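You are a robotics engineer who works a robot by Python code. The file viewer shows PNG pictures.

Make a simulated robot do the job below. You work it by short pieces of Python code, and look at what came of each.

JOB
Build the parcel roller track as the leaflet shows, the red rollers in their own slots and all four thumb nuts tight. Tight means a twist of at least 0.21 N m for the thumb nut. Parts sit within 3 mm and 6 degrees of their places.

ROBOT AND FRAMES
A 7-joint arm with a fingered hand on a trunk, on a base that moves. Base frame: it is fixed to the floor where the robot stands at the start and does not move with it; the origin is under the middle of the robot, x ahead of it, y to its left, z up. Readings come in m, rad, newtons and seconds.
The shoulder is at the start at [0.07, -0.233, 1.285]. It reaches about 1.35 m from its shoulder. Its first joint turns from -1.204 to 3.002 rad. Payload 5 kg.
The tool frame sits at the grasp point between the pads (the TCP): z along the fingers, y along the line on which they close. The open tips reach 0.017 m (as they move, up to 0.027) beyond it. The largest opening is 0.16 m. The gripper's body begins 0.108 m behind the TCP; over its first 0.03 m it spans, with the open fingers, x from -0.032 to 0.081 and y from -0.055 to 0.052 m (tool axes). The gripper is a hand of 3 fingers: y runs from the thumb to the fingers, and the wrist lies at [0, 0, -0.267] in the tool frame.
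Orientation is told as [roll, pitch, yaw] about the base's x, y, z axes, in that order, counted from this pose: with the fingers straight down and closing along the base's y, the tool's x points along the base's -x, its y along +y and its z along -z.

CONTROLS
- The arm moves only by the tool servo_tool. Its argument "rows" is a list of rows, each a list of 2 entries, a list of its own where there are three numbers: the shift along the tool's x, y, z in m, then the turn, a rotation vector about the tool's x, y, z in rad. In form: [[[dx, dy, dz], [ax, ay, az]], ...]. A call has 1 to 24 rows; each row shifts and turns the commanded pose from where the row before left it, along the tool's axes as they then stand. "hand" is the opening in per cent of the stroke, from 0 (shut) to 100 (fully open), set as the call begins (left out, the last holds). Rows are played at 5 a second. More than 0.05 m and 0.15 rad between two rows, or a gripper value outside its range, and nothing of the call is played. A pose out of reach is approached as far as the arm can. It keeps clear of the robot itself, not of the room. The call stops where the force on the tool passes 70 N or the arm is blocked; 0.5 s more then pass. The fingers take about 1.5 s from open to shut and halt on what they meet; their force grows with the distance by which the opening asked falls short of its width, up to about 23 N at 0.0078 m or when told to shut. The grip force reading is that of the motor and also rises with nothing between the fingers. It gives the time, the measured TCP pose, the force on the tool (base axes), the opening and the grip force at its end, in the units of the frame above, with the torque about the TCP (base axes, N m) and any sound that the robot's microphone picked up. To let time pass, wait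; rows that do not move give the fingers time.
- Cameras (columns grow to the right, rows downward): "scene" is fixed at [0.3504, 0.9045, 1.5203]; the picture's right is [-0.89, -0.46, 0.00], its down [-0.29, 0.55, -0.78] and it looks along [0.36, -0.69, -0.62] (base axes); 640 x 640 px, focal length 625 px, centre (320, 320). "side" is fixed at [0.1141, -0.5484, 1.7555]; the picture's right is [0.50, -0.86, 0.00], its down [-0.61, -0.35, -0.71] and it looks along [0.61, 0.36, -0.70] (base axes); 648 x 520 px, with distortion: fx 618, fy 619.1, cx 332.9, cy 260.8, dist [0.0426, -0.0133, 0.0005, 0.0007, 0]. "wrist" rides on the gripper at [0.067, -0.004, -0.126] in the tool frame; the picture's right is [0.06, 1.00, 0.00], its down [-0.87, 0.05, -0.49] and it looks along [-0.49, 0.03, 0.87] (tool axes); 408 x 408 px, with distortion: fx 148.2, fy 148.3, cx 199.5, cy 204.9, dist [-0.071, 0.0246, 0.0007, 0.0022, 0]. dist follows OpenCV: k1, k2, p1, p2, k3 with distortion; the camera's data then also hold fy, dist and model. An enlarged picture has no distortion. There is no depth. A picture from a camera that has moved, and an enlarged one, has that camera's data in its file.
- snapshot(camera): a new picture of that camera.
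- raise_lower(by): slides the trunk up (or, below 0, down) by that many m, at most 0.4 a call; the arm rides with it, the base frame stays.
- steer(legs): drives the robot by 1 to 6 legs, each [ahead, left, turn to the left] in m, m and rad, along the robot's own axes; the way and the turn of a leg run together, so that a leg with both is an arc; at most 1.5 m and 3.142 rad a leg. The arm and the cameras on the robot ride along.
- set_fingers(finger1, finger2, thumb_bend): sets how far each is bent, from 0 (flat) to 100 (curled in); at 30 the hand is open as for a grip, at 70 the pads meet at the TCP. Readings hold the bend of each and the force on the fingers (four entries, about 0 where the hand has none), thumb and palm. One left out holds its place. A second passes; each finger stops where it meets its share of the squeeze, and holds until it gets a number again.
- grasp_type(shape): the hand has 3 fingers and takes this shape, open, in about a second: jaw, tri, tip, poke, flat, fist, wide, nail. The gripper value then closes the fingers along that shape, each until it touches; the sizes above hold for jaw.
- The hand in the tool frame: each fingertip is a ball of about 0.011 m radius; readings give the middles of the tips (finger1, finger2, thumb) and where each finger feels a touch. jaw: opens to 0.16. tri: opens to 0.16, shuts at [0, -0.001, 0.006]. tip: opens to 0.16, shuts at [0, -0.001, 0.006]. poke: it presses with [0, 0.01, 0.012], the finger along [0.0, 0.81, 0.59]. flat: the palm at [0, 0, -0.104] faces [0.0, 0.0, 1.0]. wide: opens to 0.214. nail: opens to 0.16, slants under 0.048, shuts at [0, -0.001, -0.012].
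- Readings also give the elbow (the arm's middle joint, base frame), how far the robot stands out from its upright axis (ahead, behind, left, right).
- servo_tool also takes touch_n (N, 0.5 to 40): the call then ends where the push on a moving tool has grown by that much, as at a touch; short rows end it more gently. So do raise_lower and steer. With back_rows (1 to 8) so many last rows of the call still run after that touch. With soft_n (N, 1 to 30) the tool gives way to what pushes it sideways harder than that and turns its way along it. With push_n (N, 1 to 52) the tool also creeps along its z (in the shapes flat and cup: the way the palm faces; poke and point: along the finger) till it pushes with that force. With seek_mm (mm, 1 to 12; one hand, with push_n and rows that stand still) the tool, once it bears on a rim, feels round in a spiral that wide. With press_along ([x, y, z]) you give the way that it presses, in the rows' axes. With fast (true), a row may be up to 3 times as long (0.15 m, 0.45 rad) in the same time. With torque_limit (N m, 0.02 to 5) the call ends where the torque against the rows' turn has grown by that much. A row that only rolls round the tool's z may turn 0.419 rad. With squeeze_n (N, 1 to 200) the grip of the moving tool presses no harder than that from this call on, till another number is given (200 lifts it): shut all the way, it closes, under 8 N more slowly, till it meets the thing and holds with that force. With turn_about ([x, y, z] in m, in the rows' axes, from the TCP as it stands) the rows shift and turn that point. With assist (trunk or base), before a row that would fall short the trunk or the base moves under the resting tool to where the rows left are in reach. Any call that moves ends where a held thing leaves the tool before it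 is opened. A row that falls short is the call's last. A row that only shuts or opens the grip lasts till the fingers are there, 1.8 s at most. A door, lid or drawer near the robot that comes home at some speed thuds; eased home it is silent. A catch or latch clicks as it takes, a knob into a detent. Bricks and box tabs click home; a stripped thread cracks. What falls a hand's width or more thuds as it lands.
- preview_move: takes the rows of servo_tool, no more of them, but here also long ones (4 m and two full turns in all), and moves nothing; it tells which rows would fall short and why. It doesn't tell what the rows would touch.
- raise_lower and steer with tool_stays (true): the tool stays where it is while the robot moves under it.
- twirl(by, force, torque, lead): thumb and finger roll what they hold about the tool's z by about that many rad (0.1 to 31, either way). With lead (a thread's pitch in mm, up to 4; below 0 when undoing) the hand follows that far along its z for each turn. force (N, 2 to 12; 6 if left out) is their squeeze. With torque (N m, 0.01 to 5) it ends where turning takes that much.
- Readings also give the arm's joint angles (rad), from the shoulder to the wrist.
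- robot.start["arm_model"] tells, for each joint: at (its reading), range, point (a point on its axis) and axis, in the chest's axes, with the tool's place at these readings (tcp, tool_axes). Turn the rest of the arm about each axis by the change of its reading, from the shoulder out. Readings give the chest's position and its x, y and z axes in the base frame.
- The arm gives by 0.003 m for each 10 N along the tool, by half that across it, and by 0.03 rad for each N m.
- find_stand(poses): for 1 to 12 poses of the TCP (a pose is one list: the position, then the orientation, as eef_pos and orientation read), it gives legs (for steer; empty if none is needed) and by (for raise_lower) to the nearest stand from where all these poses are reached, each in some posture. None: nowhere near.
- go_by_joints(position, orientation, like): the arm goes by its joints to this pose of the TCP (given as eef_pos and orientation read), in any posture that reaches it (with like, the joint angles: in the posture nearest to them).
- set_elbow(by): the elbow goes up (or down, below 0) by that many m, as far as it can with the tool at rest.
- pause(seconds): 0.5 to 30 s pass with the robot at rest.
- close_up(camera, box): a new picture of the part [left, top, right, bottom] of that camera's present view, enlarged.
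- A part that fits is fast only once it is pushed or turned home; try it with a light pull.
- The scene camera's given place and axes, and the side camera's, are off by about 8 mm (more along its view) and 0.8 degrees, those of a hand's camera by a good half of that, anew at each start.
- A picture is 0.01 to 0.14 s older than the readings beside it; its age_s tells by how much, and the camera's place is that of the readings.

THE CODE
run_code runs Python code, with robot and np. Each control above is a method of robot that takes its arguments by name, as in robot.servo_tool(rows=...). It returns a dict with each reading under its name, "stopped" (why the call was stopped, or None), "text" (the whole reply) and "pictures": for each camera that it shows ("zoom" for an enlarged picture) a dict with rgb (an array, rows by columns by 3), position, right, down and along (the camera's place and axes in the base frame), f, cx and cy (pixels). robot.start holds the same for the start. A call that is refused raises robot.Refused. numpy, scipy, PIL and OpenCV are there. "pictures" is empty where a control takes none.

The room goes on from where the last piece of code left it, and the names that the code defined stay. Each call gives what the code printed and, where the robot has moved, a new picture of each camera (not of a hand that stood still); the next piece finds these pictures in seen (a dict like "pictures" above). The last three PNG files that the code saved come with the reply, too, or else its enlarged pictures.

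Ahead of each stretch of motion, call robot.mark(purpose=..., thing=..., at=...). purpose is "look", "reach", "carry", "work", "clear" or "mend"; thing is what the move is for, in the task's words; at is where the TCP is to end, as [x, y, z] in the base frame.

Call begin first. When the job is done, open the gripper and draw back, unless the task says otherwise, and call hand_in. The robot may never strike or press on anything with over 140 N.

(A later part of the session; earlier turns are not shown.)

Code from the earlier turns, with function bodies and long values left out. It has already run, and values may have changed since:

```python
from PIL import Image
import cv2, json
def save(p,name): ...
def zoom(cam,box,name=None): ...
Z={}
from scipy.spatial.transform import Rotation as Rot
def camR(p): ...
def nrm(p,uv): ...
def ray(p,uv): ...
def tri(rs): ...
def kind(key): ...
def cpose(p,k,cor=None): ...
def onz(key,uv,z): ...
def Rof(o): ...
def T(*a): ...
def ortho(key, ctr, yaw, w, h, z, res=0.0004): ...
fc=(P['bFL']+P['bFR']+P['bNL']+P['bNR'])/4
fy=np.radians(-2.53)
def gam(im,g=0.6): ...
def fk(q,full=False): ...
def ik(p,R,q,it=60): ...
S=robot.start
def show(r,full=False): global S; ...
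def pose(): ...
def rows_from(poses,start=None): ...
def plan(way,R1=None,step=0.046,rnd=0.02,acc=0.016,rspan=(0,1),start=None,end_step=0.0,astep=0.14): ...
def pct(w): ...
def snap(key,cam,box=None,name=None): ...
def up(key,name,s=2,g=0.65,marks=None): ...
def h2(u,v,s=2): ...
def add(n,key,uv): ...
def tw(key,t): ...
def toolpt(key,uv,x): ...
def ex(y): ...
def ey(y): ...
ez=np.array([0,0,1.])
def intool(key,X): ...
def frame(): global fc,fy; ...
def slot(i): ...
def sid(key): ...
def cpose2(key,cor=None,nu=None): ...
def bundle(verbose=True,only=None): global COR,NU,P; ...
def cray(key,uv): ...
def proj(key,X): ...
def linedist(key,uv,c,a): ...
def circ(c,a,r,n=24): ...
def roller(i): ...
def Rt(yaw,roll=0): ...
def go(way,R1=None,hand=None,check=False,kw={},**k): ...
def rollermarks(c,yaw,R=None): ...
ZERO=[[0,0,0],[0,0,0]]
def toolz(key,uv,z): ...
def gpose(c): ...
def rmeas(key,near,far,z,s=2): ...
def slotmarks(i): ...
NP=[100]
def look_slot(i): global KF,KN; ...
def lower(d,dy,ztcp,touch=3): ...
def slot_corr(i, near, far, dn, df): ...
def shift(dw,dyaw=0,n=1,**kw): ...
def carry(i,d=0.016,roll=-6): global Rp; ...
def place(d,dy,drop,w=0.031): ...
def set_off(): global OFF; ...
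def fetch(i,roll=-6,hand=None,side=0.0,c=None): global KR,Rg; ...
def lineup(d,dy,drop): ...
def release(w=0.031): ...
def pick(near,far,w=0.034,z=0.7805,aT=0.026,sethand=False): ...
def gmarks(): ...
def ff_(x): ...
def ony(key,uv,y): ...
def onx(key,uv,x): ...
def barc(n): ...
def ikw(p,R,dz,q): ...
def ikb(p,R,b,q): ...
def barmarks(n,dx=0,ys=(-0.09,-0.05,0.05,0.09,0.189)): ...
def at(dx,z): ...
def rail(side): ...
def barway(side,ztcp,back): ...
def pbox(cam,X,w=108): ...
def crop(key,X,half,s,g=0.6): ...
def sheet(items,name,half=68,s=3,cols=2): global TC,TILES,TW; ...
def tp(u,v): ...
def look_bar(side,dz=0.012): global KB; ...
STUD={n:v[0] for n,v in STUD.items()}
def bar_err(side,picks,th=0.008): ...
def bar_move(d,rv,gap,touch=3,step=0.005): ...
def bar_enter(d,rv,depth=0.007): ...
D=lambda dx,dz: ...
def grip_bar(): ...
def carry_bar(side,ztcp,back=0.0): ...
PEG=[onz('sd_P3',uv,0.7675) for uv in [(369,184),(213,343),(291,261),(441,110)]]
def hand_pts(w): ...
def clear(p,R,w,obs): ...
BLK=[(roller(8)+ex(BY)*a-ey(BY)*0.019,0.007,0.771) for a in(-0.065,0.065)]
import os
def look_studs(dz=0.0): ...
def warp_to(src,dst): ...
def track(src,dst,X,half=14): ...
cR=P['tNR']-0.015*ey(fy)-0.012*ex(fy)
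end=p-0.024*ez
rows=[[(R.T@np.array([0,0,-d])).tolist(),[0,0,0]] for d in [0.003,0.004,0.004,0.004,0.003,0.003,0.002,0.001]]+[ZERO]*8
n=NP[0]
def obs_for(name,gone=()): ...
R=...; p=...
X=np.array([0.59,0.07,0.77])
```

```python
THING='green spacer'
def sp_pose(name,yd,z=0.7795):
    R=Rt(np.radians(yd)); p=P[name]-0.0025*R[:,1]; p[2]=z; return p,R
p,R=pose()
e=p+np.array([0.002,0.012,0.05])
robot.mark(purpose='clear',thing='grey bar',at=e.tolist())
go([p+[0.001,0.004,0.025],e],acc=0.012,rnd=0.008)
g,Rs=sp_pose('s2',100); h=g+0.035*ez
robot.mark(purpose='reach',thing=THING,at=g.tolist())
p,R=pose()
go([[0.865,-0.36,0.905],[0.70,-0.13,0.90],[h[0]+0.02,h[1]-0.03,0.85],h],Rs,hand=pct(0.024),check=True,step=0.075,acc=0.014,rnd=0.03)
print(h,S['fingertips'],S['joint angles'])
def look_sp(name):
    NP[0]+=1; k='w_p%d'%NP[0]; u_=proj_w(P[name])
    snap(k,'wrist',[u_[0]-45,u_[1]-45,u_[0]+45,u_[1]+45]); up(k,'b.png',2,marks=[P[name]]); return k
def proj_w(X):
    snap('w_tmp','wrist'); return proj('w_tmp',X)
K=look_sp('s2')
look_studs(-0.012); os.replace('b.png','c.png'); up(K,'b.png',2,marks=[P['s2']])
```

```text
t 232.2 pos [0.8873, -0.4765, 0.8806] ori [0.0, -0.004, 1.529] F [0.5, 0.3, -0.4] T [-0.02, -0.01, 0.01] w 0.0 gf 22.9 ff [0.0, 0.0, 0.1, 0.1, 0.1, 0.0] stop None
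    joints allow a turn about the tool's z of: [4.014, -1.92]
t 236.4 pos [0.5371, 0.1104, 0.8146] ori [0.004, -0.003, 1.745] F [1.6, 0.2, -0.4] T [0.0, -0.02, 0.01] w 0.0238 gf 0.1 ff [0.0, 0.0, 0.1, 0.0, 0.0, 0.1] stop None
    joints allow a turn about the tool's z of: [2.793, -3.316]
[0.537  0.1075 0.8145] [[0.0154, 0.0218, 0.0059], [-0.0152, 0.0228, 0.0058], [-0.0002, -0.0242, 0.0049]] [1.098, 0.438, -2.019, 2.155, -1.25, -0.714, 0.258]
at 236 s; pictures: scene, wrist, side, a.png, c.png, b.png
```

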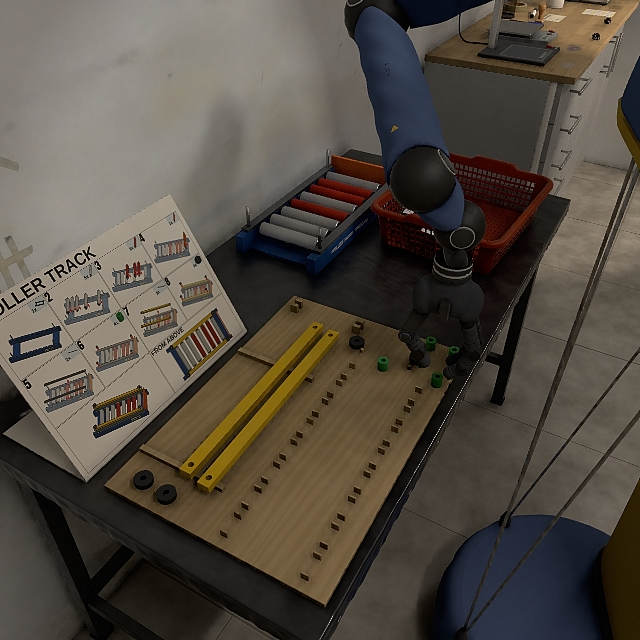

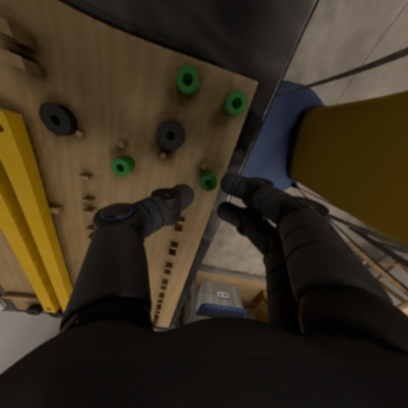

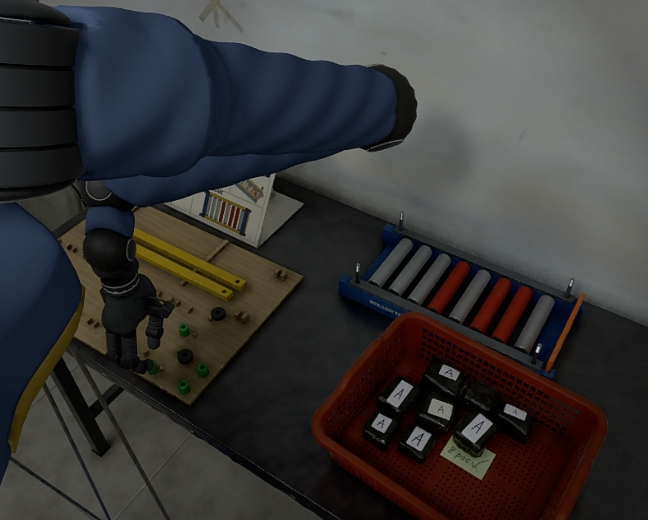

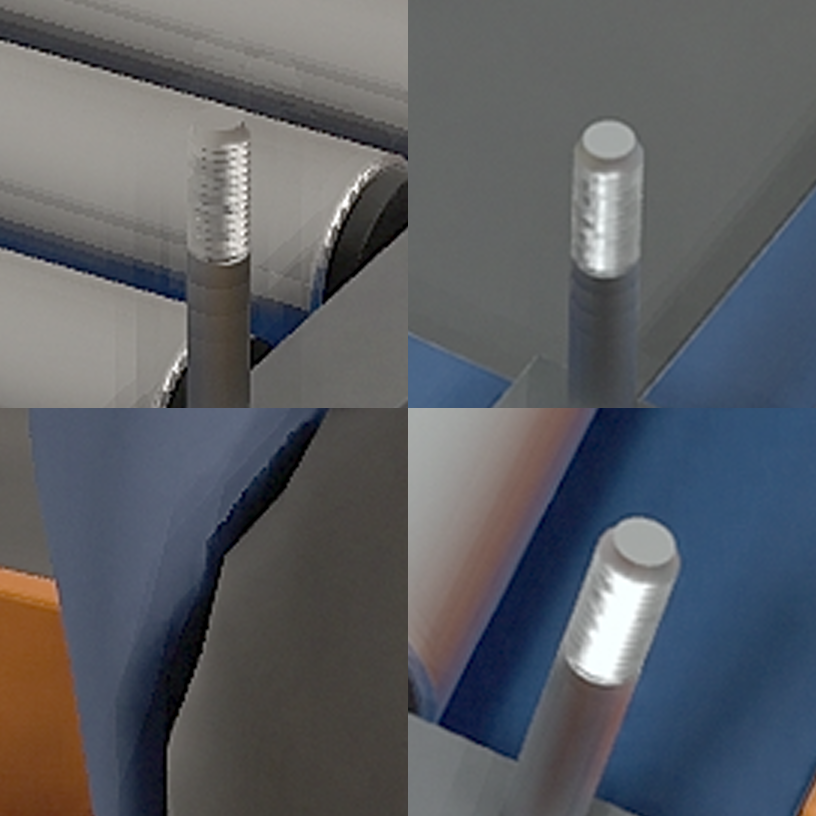

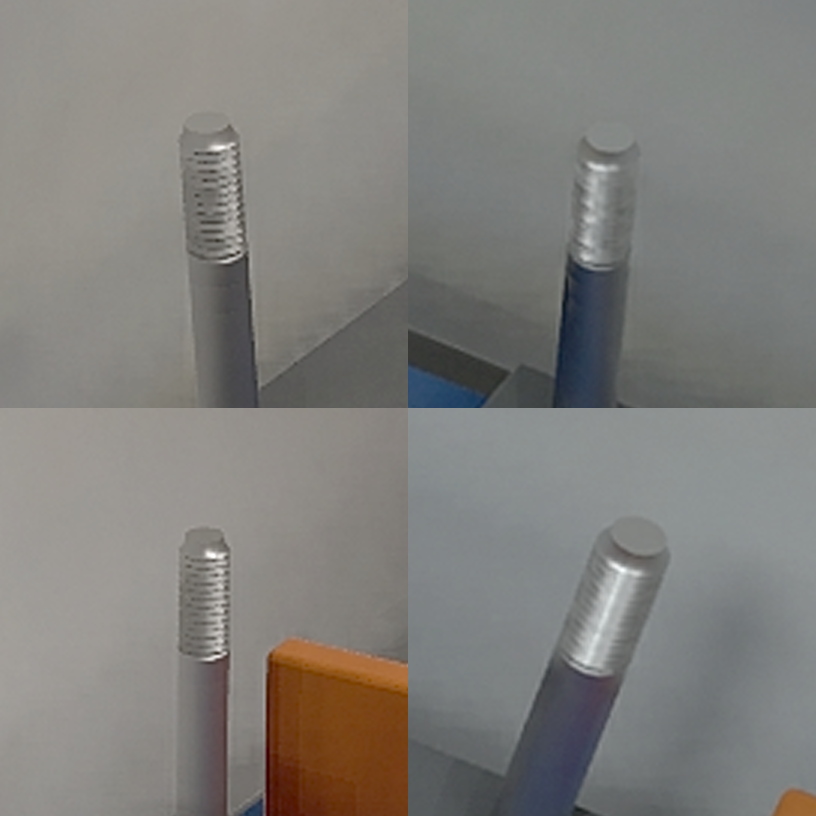

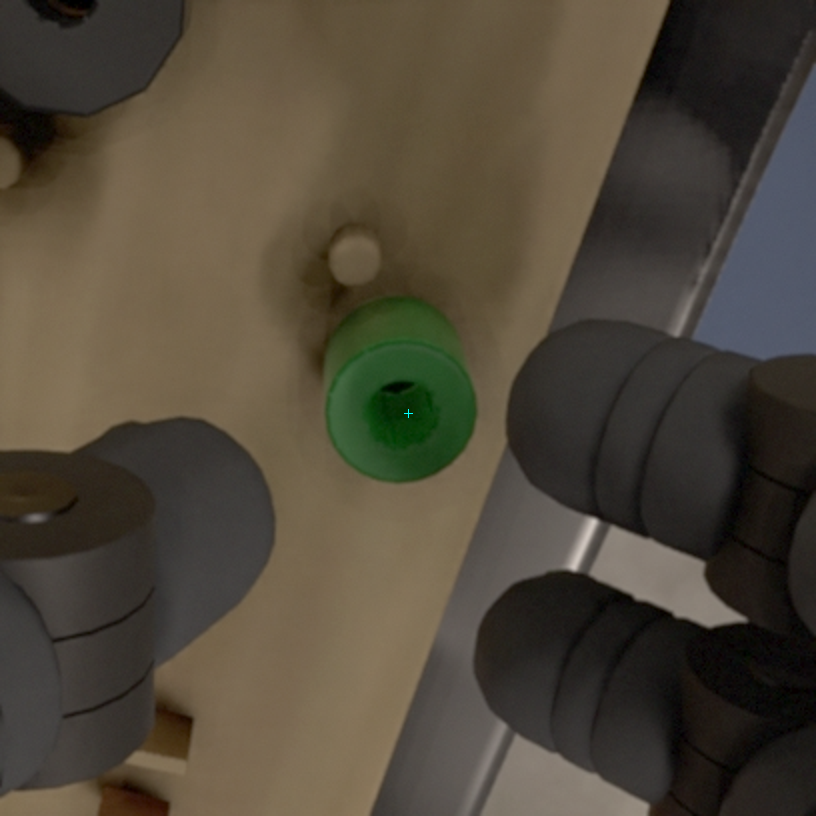

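```python
TILES=TILN; nNL,e1=T(tp(218,133),tp(609,139)); nNR=onz(*tp(644,542),0.8558)
TILES=TILF; nFL,e2=T(tp(207,124),tp(610,137)); nFR,e3=T(tp(204,537),tp(639,537))
for k,v in (('NL',nNL),('NR',nNR),('FL',nFL),('FR',nFR)): print(k,np.round(v,4),np.round((v-STUD[k])*1000,1))
print(e1,e2,e3,np.linalg.norm(nNL-nNR),np.linalg.norm(nFL-nFR),np.linalg.norm(nNL-nFL),np.linalg.norm(nNR-nFR))
def set_studs(d):
    global fc,fy
    for k,v in d.items(): STUD[k]=np.array(v); P['t'+k]=np.array(v)
    c=sum(STUD.values())/4; fc=np.array([c[0],c[1],0.7966]); a=STUD['NL']+STUD['FL']-STUD['NR']-STUD['FR']; fy=np.arctan2(-a[0],a[1]); print(fc,np.degrees(fy))
set_studs(dict(NL=nNL,NR=nNR,FL=nFL,FR=nFR))
def take_sp(K,uv,yd,z=0.7795):
    c=onz(K,h2(*uv),0.7803); R=Rt(np.radians(yd)); g=c-0.0025*R[:,1]; g[2]=z
    r=go([g+0.022*ez,g],R,step=0.005,acc=0.003,rnd=0.002,rspan=(0,0.5),kw=dict(touch_n=2.5)); print(np.round((pose()[0]-g)*1000,1))
    if r['stopped']: return False
    r=show(robot.servo_tool(rows=[ZERO,ZERO],hand=0,squeeze_n=8)); print(S['fingertips'])
    if r['finger forces'][4]<4: r=show(robot.servo_tool(rows=[ZERO,ZERO])); print(S['fingertips'])
    return r['finger forces'][4]>4
ok=take_sp(K,(401,412),100); print(ok)
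snap('w_g','wrist',[160,150,250,240]); up('w_g','b.png',2)
snap('sc_g','scene',pbox('sc0',P['s2'])); up('sc_g','a.png',1)
```

```text
NL [ 0.8998 -0.1411  0.8549] [-1.6 -0.1 -1.2]
NR [ 0.8854 -0.5209  0.8558] [-0.2 -0.5  0.1]
FL [ 1.0911 -0.1488  0.856 ] [-1.7  0.3 -0. ]
FR [ 1.0769 -0.5283  0.8558] [-0.2  0.2  0.3]
[0.7 0.7] [0. 0.] [0.1 0.1] 0.38010059510024363 0.3797033656665152 0.19140195724757503 0.19161207407567718
[ 0.9883 -0.3348  0.7966] -2.1562703153698064
t 238.9 pos [0.5354, 0.1042, 0.7781] ori [-0.007, 0.003, 1.746] F [1.1, 0.2, 0.6] T [0.0, -0.01, -0.02] w 0.024 gf 0.0 ff [0.1, 0.0, 0.1, 0.0, 0.7, 0.0] stop stopped in row 8: the force on the tool changed by as much as was asked; the commanded pose now lies on the row's line, as far along as the tool got
    touch: [-, -, [-0.0037, -0.0271, 0.0193]] | joints allow a turn about the tool's z of: [2.793, -3.316] | stopped in row 8: the force on the tool changed by as much as was asked; the commanded pose now lies on the row's line, as far along as the tool got
[-2.4 -3.3 -1.4]
False
at 239 s; pictures: scene, wrist, side, b.png, a.png
```

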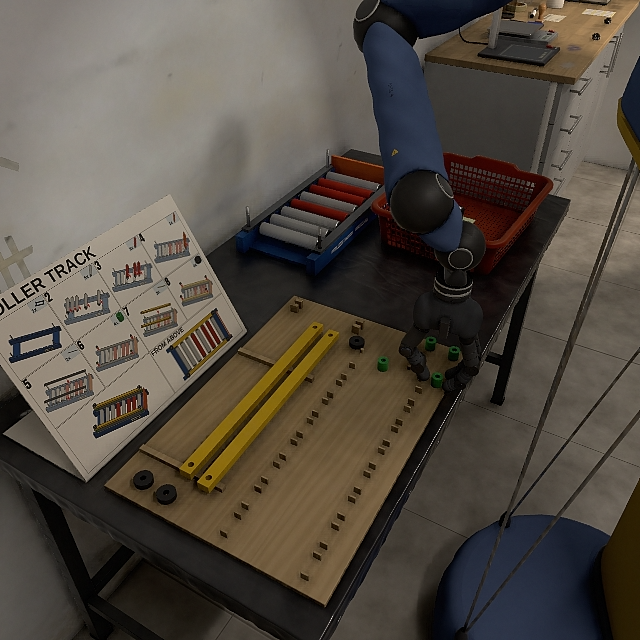

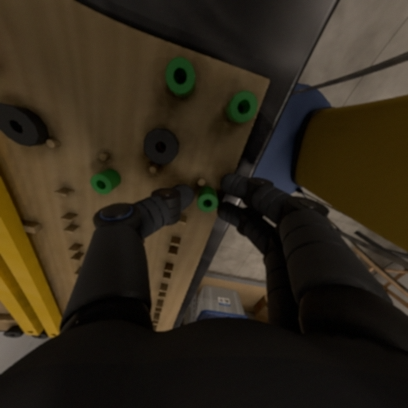

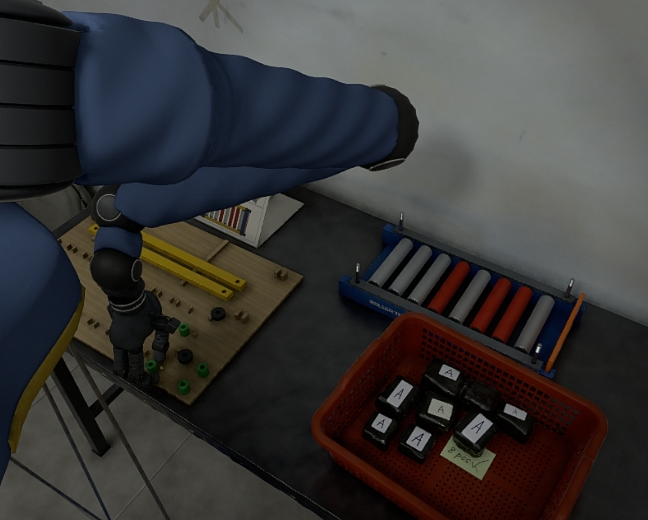

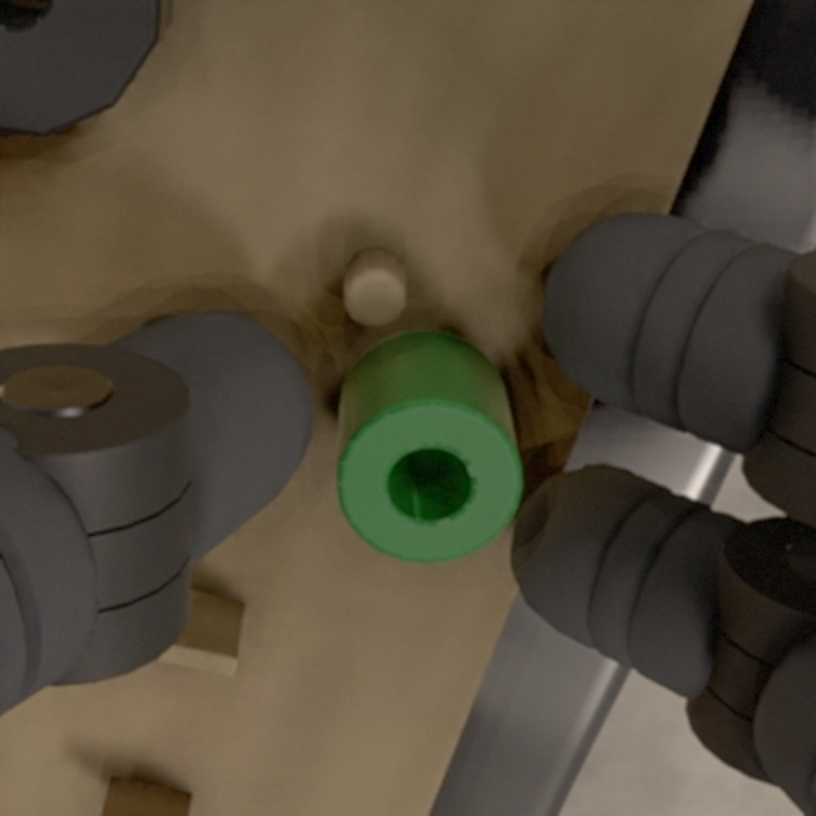

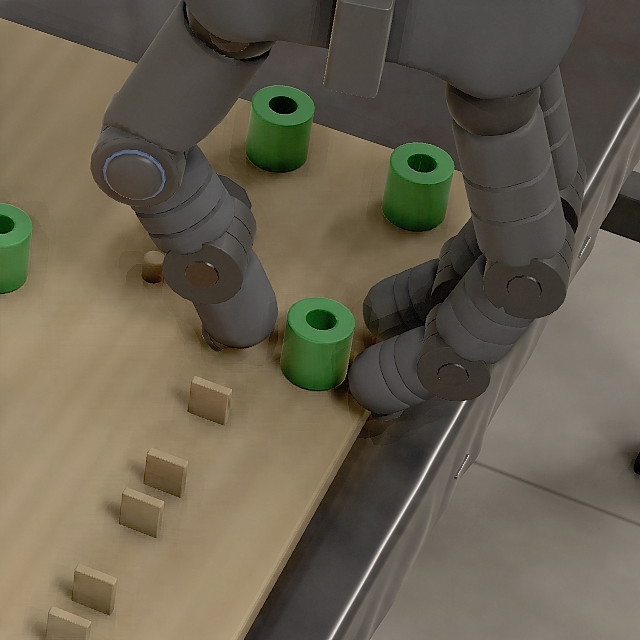

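```python
TILES=TILN; set_studs(dict(NL=onz(*tp(609,139),0.8559)))
c=onz('w_g',h2(430,480),0.7803); t=intool('w_g',c); print(c,t)
p,R=pose(); d=R@np.array([t[0],t[1]-0.0025,0])+0.0025*ez
r=show(robot.servo_tool(rows=rows_from([(p+d*0.6,R),(p+d,R)])+[ZERO,ZERO,ZERO],hand=0,squeeze_n=7)); print(S['fingertips'])
if r['finger forces'][4]<3.5: r=show(robot.servo_tool(rows=[ZERO,ZERO])); print(S['fingertips'])
snap('w_g','wrist',[160,150,250,240]); up('w_g','b.png',2)
snap('sc_g','scene',pbox('sc0',P['s2'])); up('sc_g','a.png',1)
```

```text
[ 0.9883 -0.3348  0.7966] -2.155695441364124
[0.5351 0.1073 0.7803] [-0.0031 -0.0003 -0.0022]
t 240.3 pos [0.5374, 0.1086, 0.7795] ori [-0.007, 0.003, 1.746] F [-0.2, 0.4, -0.4] T [-0.02, -0.02, -0.02] w 0.0073 gf 7.0 ff [2.9, 3.0, 0.1, 0.0, 5.7, 0.0] stop None
    mean force: [0.16, 0.08, 0.0] | touch: [[0.009, 0.009, 0.0059], [-0.0084, 0.0079, 0.0065], [0.0006, -0.0041, 0.0046]] | joints allow a turn about the tool's z of: [2.793, -3.316]
[[0.0152, 0.0169, 0.0058], [-0.0147, 0.014, 0.0054], [-0.0002, -0.0145, 0.0048]]
at 240 s; pictures: scene, wrist, side, b.png, a.png
```

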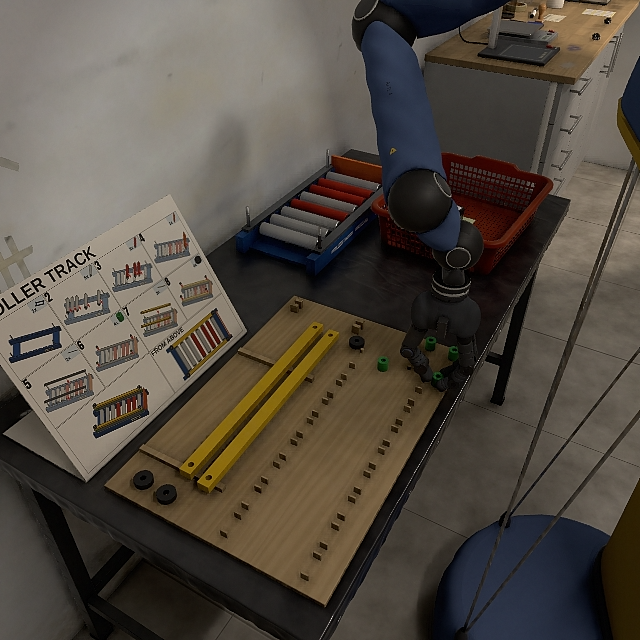

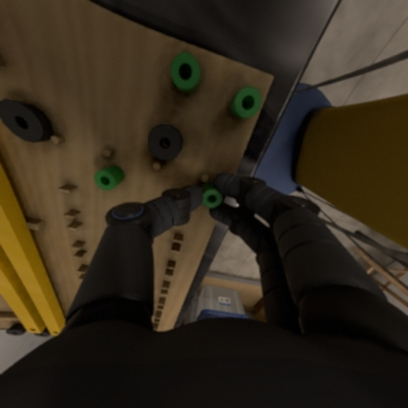

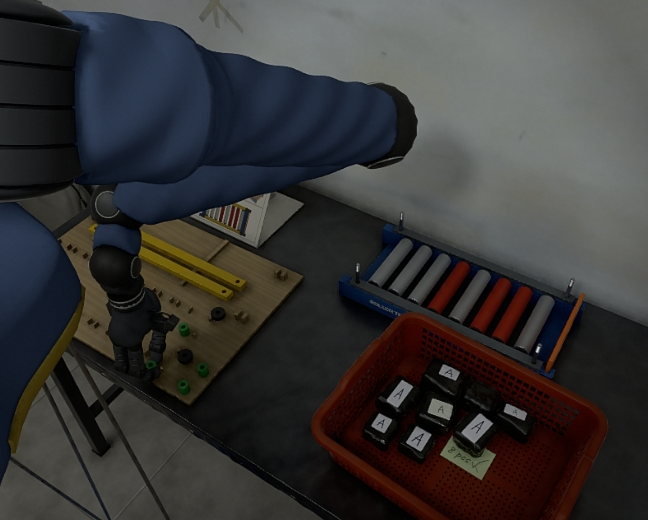

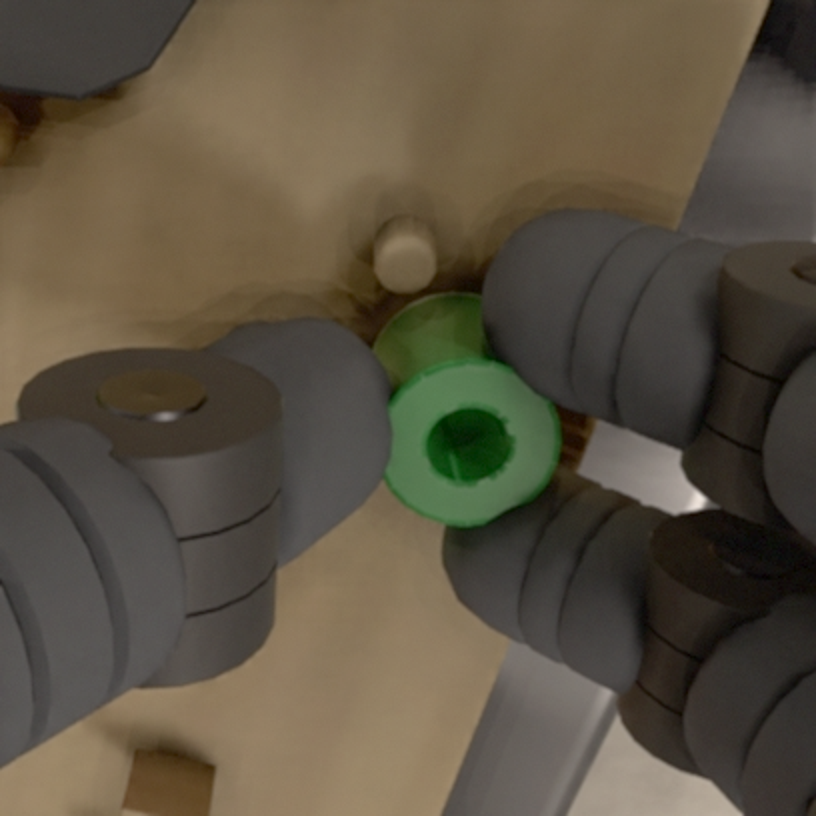

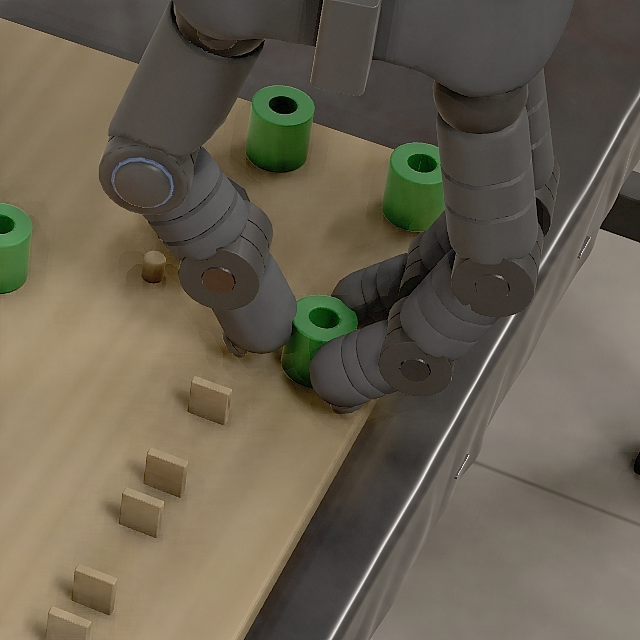

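```python
CMD=[*pose()]
def servo(rows,**kw):
    r=show(robot.servo_tool(rows=rows,**kw)); p,R=CMD
    for d,a in rows: p=p+R@np.array(d); R=R@Rot.from_rotvec(a).as_matrix()
    if r['stopped'] or any(k in kw for k in('push_n','soft_n')): CMD[:]=pose()
    else:
        CMD[:]=p,R; q,Q=pose(); print('    meas-cmd',np.round((q-p)*1000,1),np.round(Rot.from_matrix(Q@R.T).as_rotvec()*1000))
    return r
def goc(way,R1=None,hand=None,check=False,kw={},tail=0,**k):
    st=tuple(CMD); rows=rows_from(plan(way,R1,start=st,**k),st)+[ZERO]*tail; kw=dict(kw)
    if max(np.linalg.norm(r[0]) for r in rows)>0.0499 or max(np.linalg.norm(r[1]) for r in rows)>0.1499: kw['fast']=True
    if check and len(rows)<=24:
        t=robot.preview_move(rows=rows)['text']
        if not t.startswith('every row is in reach'): print('PREVIEW',t); raise Exception('not in reach')
    for i in range(0,len(rows),24):
        a=dict(kw)
        if hand is not None and i==0: a['hand']=hand
        r=servo(rows[i:i+24],**a)
        if r['stopped']: break
    return r
def circ(c,ax,rad,n=48):
    ax=ax/np.linalg.norm(ax); a=np.cross(ax,[1,0,0]); a/=np.linalg.norm(a); b=np.cross(ax,a); t=np.linspace(0,2*np.pi,n,endpoint=False)
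    return c+rad*(np.cos(t)[:,None]*a+np.sin(t)[:,None]*b)
zt=intool('w_g',P['s2'])[2]
TOP=toolz('w_g',h2(471,443),zt); BOT=toolz('w_g',h2(451,366),zt+0.0216); print(TOP,BOT)
def place_R(yaw):
    R=Rt(yaw); a=R@(BOT-TOP); a/=np.linalg.norm(a); v=np.cross(a,-ez); return Rot.from_rotvec(v).as_matrix()@R
def look_on(st,dz=0.008):
    NP[0]+=1; n=NP[0]; X=STUD[st]+dz*ez; it=[]
    snap('sc_o%d'%n,'scene',pbox('sc0',X)); snap('sd_o%d'%n,'side',pbox('sd0',X)); snap('w_o%d'%n,'wrist',[165,150,255,240])
    sheet([('sc_o%d'%n,X),('sd_o%d'%n,X)],'a.png',half=80,s=4); up('w_o%d'%n,'b.png',2,marks=[STUD[st],tw('w_o%d'%n,TOP),tw('w_o%d'%n,BOT)]); return 'w_o%d'%n
Rp=place_R(fy+np.pi/2); tgt=STUD['NR']-Rp@BOT; h=tgt+0.008*ez
robot.mark(purpose='carry',thing=THING,at=(tgt-0.04*ez).tolist())
p=CMD[0]
goc([p+0.04*ez,[0.62,0.0,0.885],[0.80,-0.25,0.915],[h[0],h[1]+0.03,0.915],h+0.015*ez,h],Rp,check=True,step=0.07,acc=0.011,rnd=0.02)
K=look_on('NR')
```

```text
[ 0.0009  0.0024 -0.0008] [0.0005 0.0015 0.0208]
t 244.7 pos [0.8902, -0.5212, 0.8842] ori [0.043, 0.024, 1.537] F [0.0, -0.2, 0.3] T [0.0, 0.01, 0.01] w 0.0079 gf 7.1 ff [3.5, 3.5, 0.0, 0.1, 6.2, 0.1] stop None
    touch: [[0.0084, 0.0085, 0.005], [-0.0084, 0.0071, 0.0059], [0.0, -0.0043, 0.0054]] | joints allow a turn about the tool's z of: [4.014, -1.92]
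    meas-cmd [ 2.4 -1.1 -0.3] [-5.  1.  3.]
at 245 s; pictures: scene, wrist, side, a.png, b.png
```

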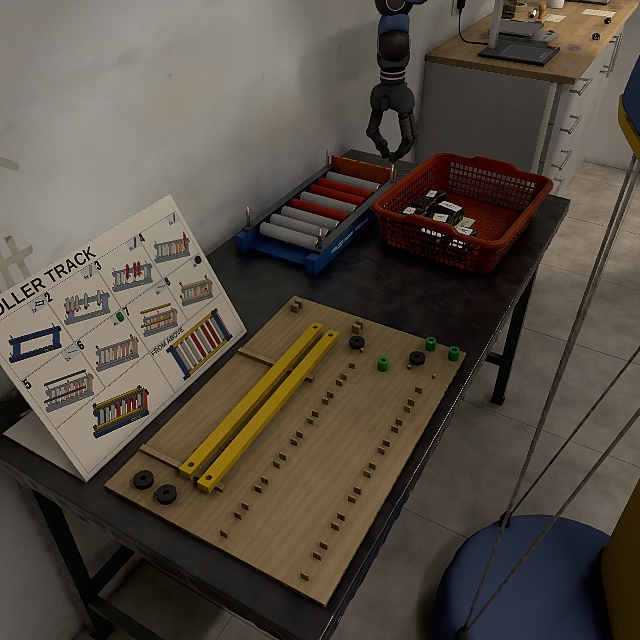

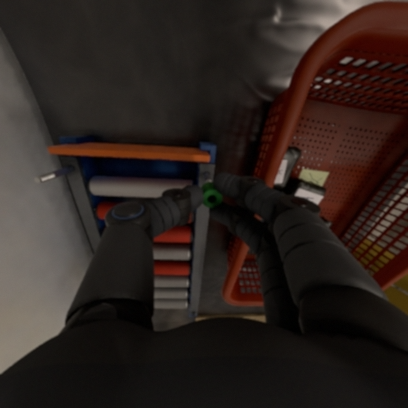

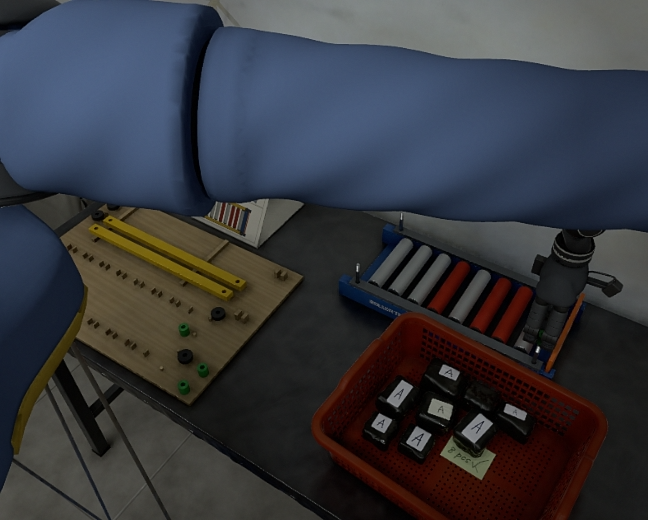

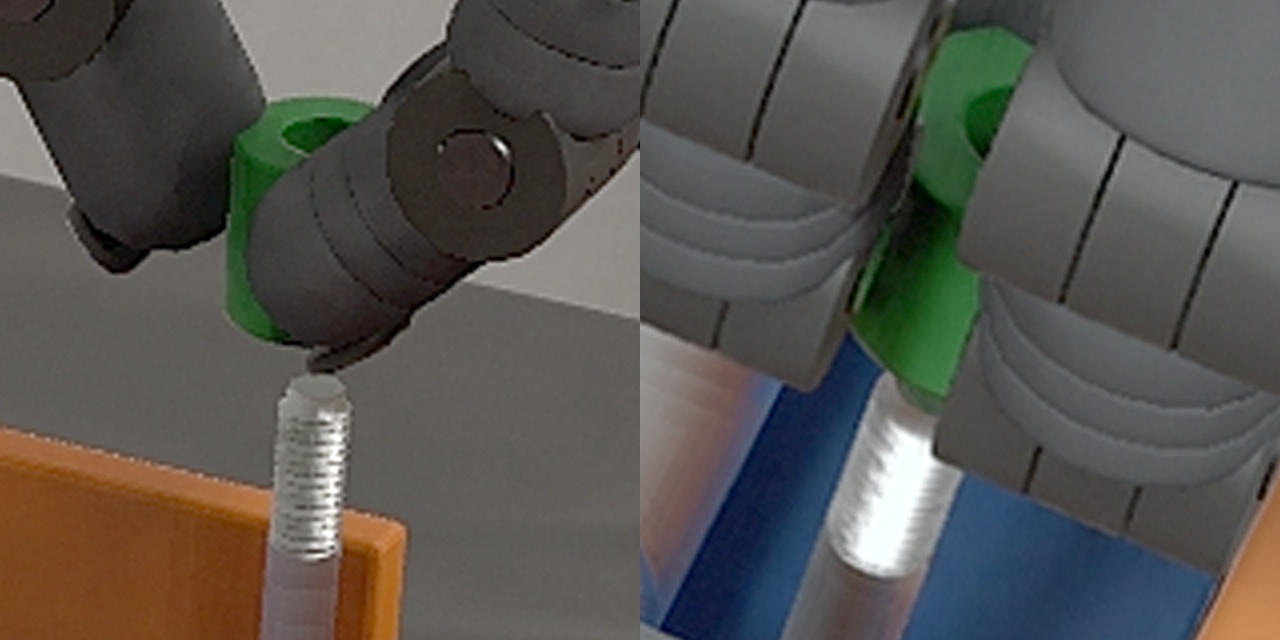

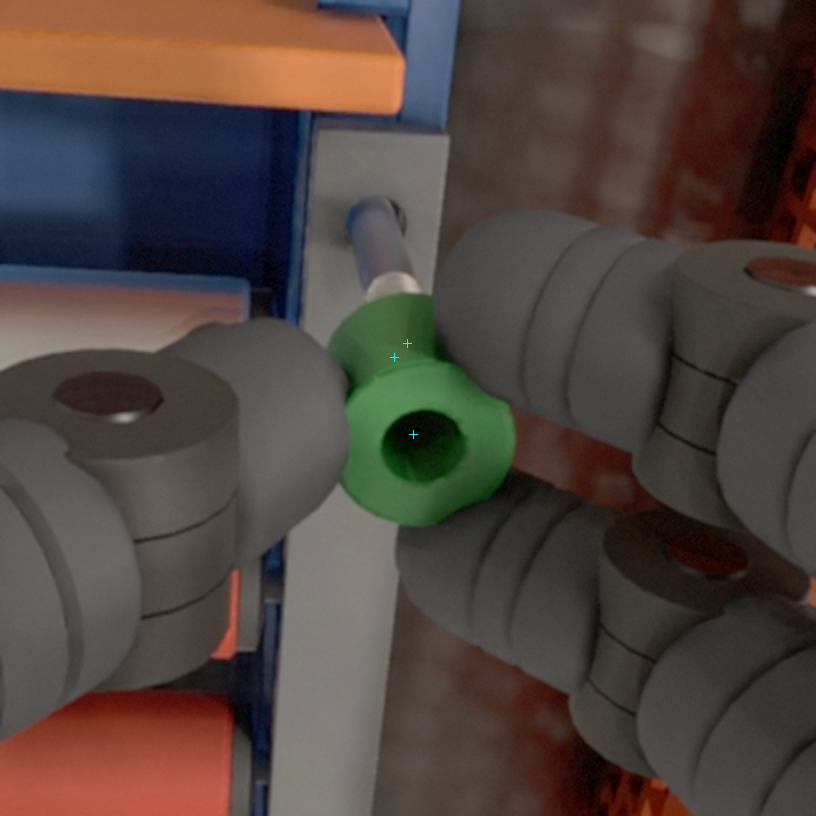

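```python
for k in ['w_f1','w_h1','w_h2','w_p142','w_g',K]:
    if k in Z: print(k,np.round(intool(k,Z[k]['position'])*1000,2),Z[k].get('age_s'))
r=robot.snapshot(camera='wrist'); print([k for k in r if k!='pictures'],r['text'][:600])
```

```text
w_f1 [  66.96   -4.55 -126.38] 0.019
w_h1 [  66.74   -3.12 -126.21] 0.035
w_h2 [  66.74   -3.12 -126.21] 0.035
w_g [  67.11   -5.53 -127.66] 0.028
w_o145 [  65.36   -3.89 -126.25] 0.038
['stopped', 'text', 'taken'] taken
at 245 s; pictures: none, as the robot has not moved
```

```python
from scipy.optimize import least_squares
def green_edge(key,X,rad):
    im=cv2.GaussianBlur(np.asarray(Z[key]['rgb']).astype(np.float32),(0,0),0.8); s=im.sum(2)+12
    g=(im[...,1]-np.maximum(im[...,0],im[...,2])); m=((g/s>0.06)&(g>5)).astype(np.uint8)
    u_=proj(key,X); yy,xx=np.mgrid[:m.shape[0],:m.shape[1]]; m[np.hypot(xx-u_[0],yy-u_[1])>rad]=0
    m=cv2.morphologyEx(m,cv2.MORPH_OPEN,np.ones((3,3),np.uint8))
    cs,_=cv2.findContours(m,cv2.RETR_EXTERNAL,cv2.CHAIN_APPROX_NONE); cs=[c[:,0,:] for c in cs if len(c)>20]
    return np.vstack(cs).astype(float) if cs else np.zeros((0,2))
def sil_dist(key,pts,b,ax,rad=0.010,H=0.0216):
    U=proj(key,np.vstack([circ(b,ax,rad,40),circ(b+H*ax/np.linalg.norm(ax),ax,rad,40)])); t=np.linspace(0,2*np.pi,180,endpoint=False)
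    N=np.stack([np.cos(t),np.sin(t)],1); hs=(U@N.T).max(0); return (pts@N.T-hs).max(1)+0.4
def fit_sp(n,st,b0,ax0,draw=True):
    keys=['sc_o%d'%n,'sd_o%d'%n]; E=[green_edge(k,b0+0.011*ez,65) for k in keys]
    x=np.zeros(5)
    for sc in(3,1.5,0.8):
        def res(x):
            b=b0+x[:3]*1e-3; ax=ax0+np.r_[x[3:]*0.01,0]; out=[]
            for k,e in zip(keys,E):
                if len(e): d=sil_dist(k,e,b,ax); out.append(np.where(d>0,d,-sc*np.abs(d)/np.sqrt(sc*sc+d*d)))
            return np.r_[np.concatenate(out),x[3:]*1.0,x[:3]*0.2]
        x=least_squares(res,x,loss='soft_l1',f_scale=2,diff_step=None,x_scale=1).x
    b=b0+x[:3]*1e-3; ax=ax0+np.r_[x[3:]*0.01,0]; ax/=np.linalg.norm(ax)
    print('bottom - stud',np.round((b-STUD[st])*1000,2),'axis',np.round(ax,3),[len(e) for e in E])
    if draw:
        X=STUD[st]+0.008*ez; sheet([(k,X) for k in keys],'a.png',half=80,s=4); im=np.array(Image.open('a.png'))
        for i,k in enumerate(keys):
            _,u0,v0,s=TILES[i]
            for C,col in((circ(b,ax,0.010),(255,255,0)),(circ(b+0.0216*ax,ax,0.010),(255,255,0)),(circ(b+0.0216*ax,ax,0.0047,24),(255,0,255)),(circ(STUD[st],ez,0.003,16),(255,0,0))):
                for q in (proj(k,C)-[u0,v0])*s: cv2.circle(im,(int(round(q[0]))+i*640,int(round(q[1]))),1,col,-1)
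        Image.fromarray(im).save('a.png')
    return b,ax
p,R=pose(); b,ax=fit_sp(NP[0],'NR',p+R@BOT,R@(TOP-BOT)/0.0216)
print('by readings',np.round((p+R@BOT-STUD['NR'])*1000,1))
o=cray(K,(0,0))[0]
bw=onz(K,h2(405,366),b[2]); tw_=onz(K,h2(425,444),b[2]+0.0216); sb=onz(K,h2(374,222),0.8045); print('wrist: bottom',np.round((bw-STUD['NR'])*1000,1),'top',np.round((tw_-STUD['NR'])*1000,1),'stud base',np.round((sb-STUD['NR'])*1000,1))
```

```text
bottom - stud [0.8  0.44 7.7 ] axis [0.002 0.005 1.   ] [159, 233]
by readings [ 2.4 -1.2  7.7]
wrist: bottom [1.  0.  7.7] top [ 1.   0.2 29.3] stud base [  0.1  -0.8 -51.3]
at 245 s; pictures: a.png
```

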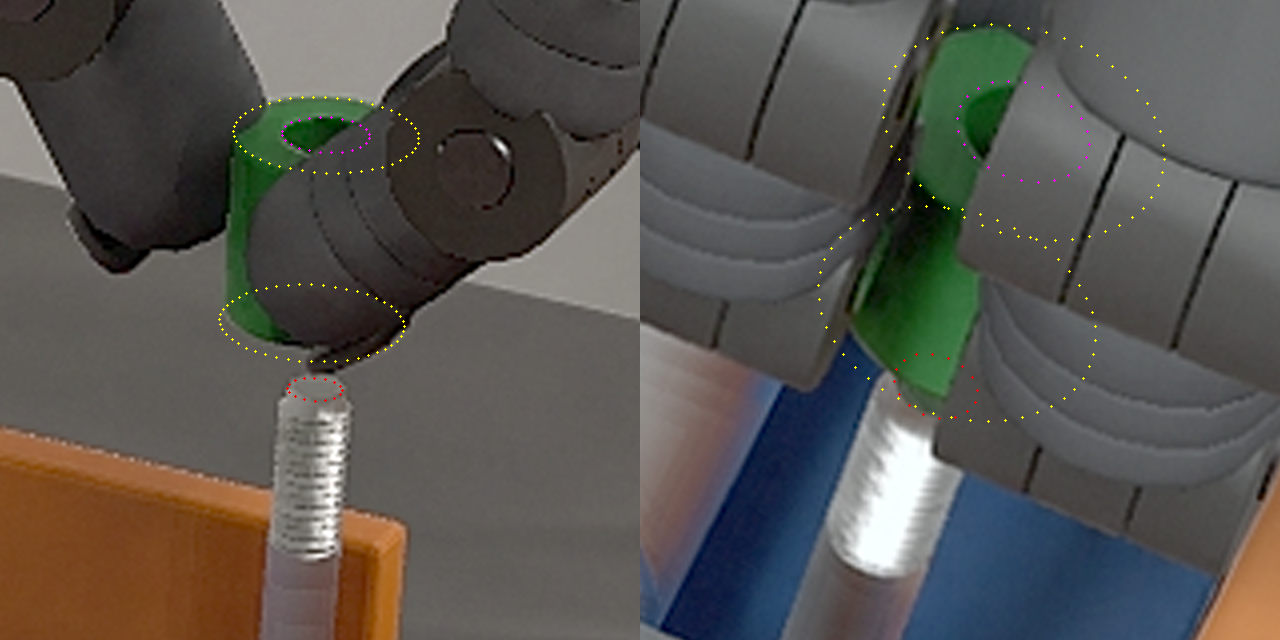

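```python
def put_on(st,b,zend,ax=None):
    p,R=CMD; d=STUD[st]-b; d[2]=0
    R2=R
    if ax is not None:
        v=np.cross(ax,ez); R2=Rot.from_rotvec(v).as_matrix()@R; d=d-(R2-R)@BOT
    m=p+d-0.004*ez; e=p+d; e[2]=zend
    return goc([m,e],R2,step=0.005,acc=0.002,rnd=0.001,rspan=(0,0.12),kw=dict(touch_n=3))
r=put_on('NR',b,0.840)
K=look_on('NR',-0.02)
```

```text
t 247.3 pos [0.8874, -0.5206, 0.8411] ori [0.043, 0.024, 1.537] F [-0.2, 0.4, 0.6] T [0.0, -0.02, -0.03] w 0.0079 gf 7.3 ff [3.5, 4.0, 0.0, 0.0, 6.0, 0.0] stop None
    touch: [[0.0089, 0.0096, 0.0049], [-0.0087, 0.0076, 0.0067], [-0.0002, -0.0052, 0.0051]] | joints allow a turn about the tool's z of: [4.014, -1.92]
    meas-cmd [ 0.4 -0.   1.1] [-5.  1.  3.]
at 247 s; pictures: scene, wrist, side, a.png, b.png
```

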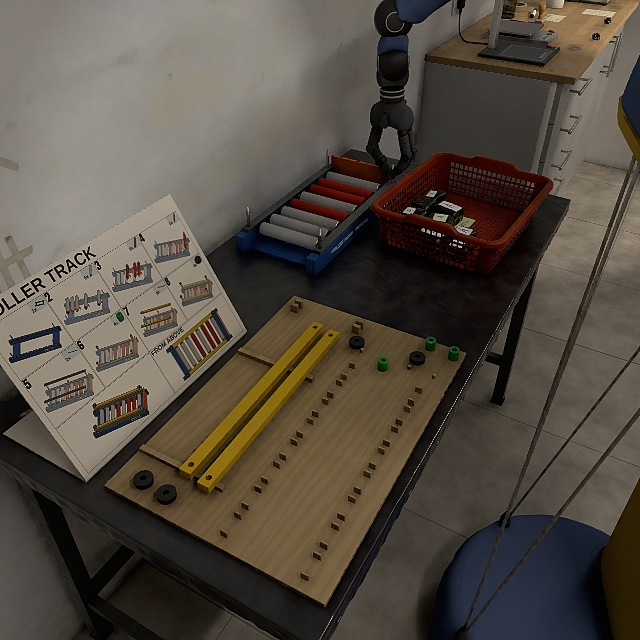

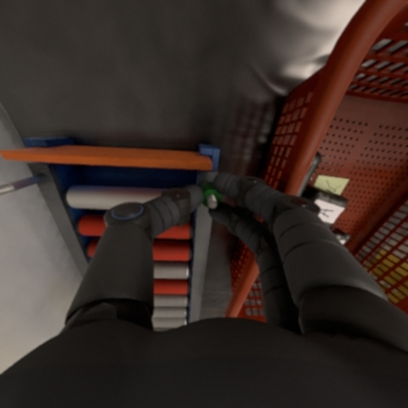

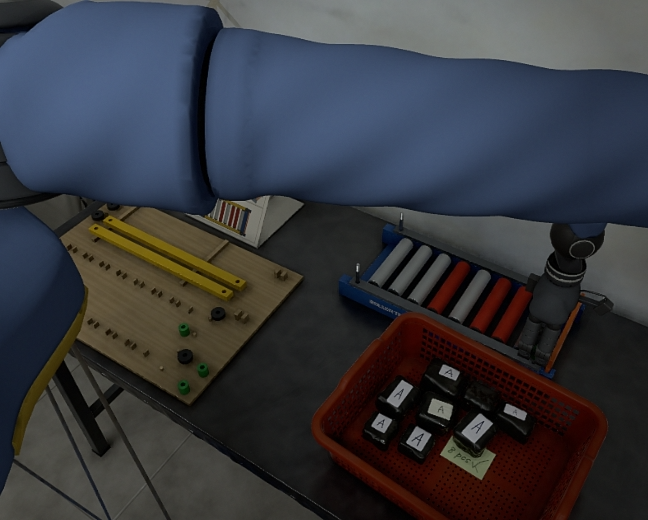

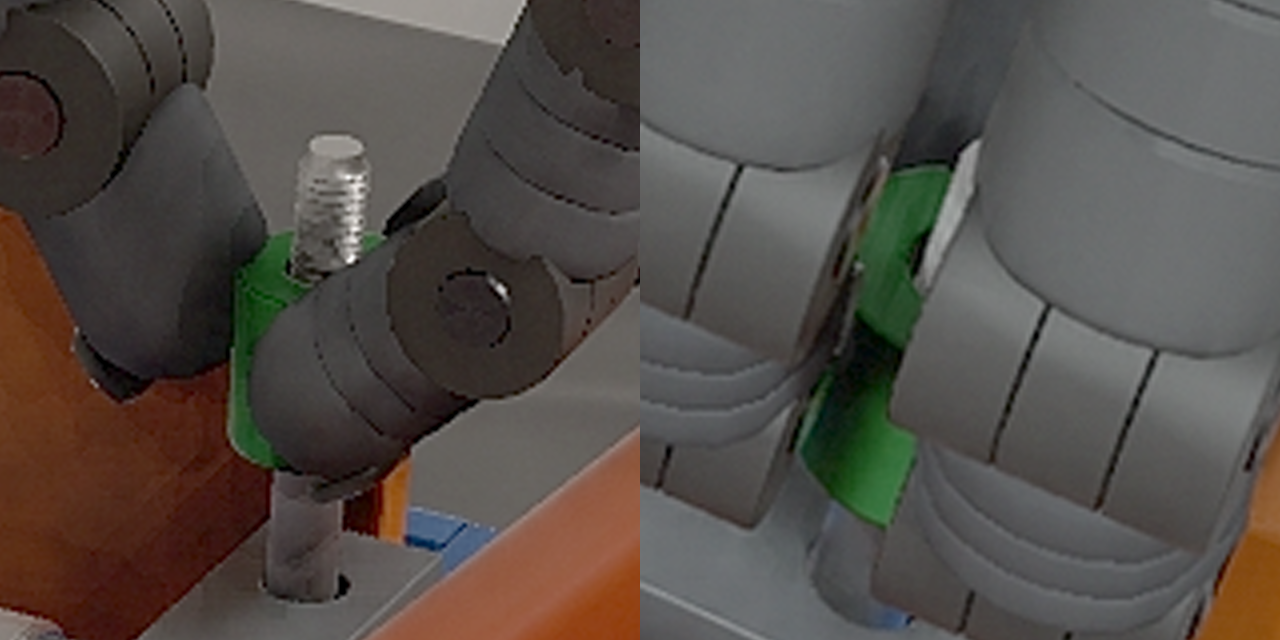

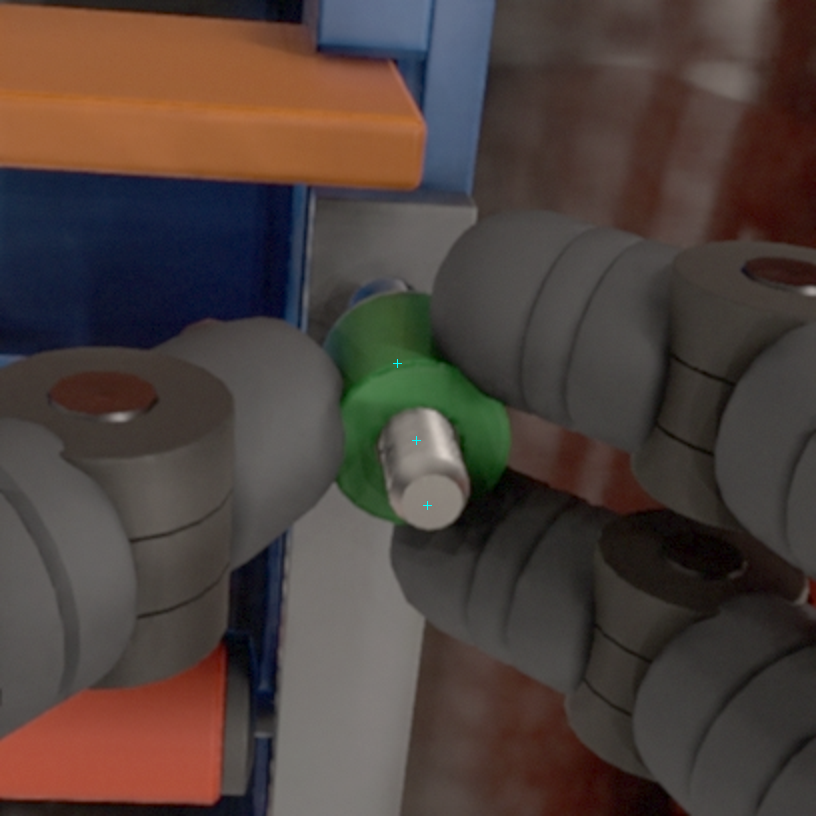

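```python
def let_go(w,rise,hold=1,lean=None):
    p,R=CMD; e=p+rise*ez+(0 if lean is None else lean)
    robot.mark(purpose='clear',thing=THING,at=e.tolist())
    st=tuple(CMD); return servo([ZERO]*(hold+1)+rows_from(plan([e],start=st,acc=0.008),st),hand=pct(w))
let_go(0.019,0.045)
snap('sc_c','scene',pbox('sc0',STUD['NR']-0.03*ez)); up('sc_c','a.png',1)
def sp_pose(c,yd,z=0.781):
    R=Rt(np.radians(yd),0.04); p=c-0.0025*R[:,1]; p[2]=z; return p,R
g,Rs=sp_pose(P['s1'],85); h=g+0.030*ez
robot.mark(purpose='reach',thing=THING,at=g.tolist())
goc([[0.875,-0.42,0.91],[0.76,-0.15,0.905],[h[0]+0.01,h[1]-0.03,0.85],h],Rs,hand=pct(0.024),check=True,step=0.075,acc=0.013,rnd=0.025)
K=look_sp('s1')
```

```text
t 249.6 pos [0.8901, -0.519, 0.8886] ori [0.043, 0.024, 1.537] F [0.3, -0.7, 0.2] T [0.03, 0.03, -0.01] w 0.0184 gf 0.0 ff [0.1, 0.0, 0.0, 0.0, 0.1, 0.0] stop None
    joints allow a turn about the tool's z of: [4.014, -1.92]
    meas-cmd [3.1 1.6 3.6] [-5.  1.  3.]
t 253.4 pos [0.6393, 0.1131, 0.811] ori [0.04, 0.0, 1.488] F [0.2, -0.3, -0.2] T [-0.01, 0.0, 0.01] w 0.0236 gf 0.0 ff [0.0, 0.0, 0.1, 0.0, 0.0, 0.0] stop None
    joints allow a turn about the tool's z of: [2.793, -3.316]
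    meas-cmd [1.3 1.  0. ] [ 0. -0.  4.]
at 253 s; pictures: scene, wrist, side, a.png, b.png
```

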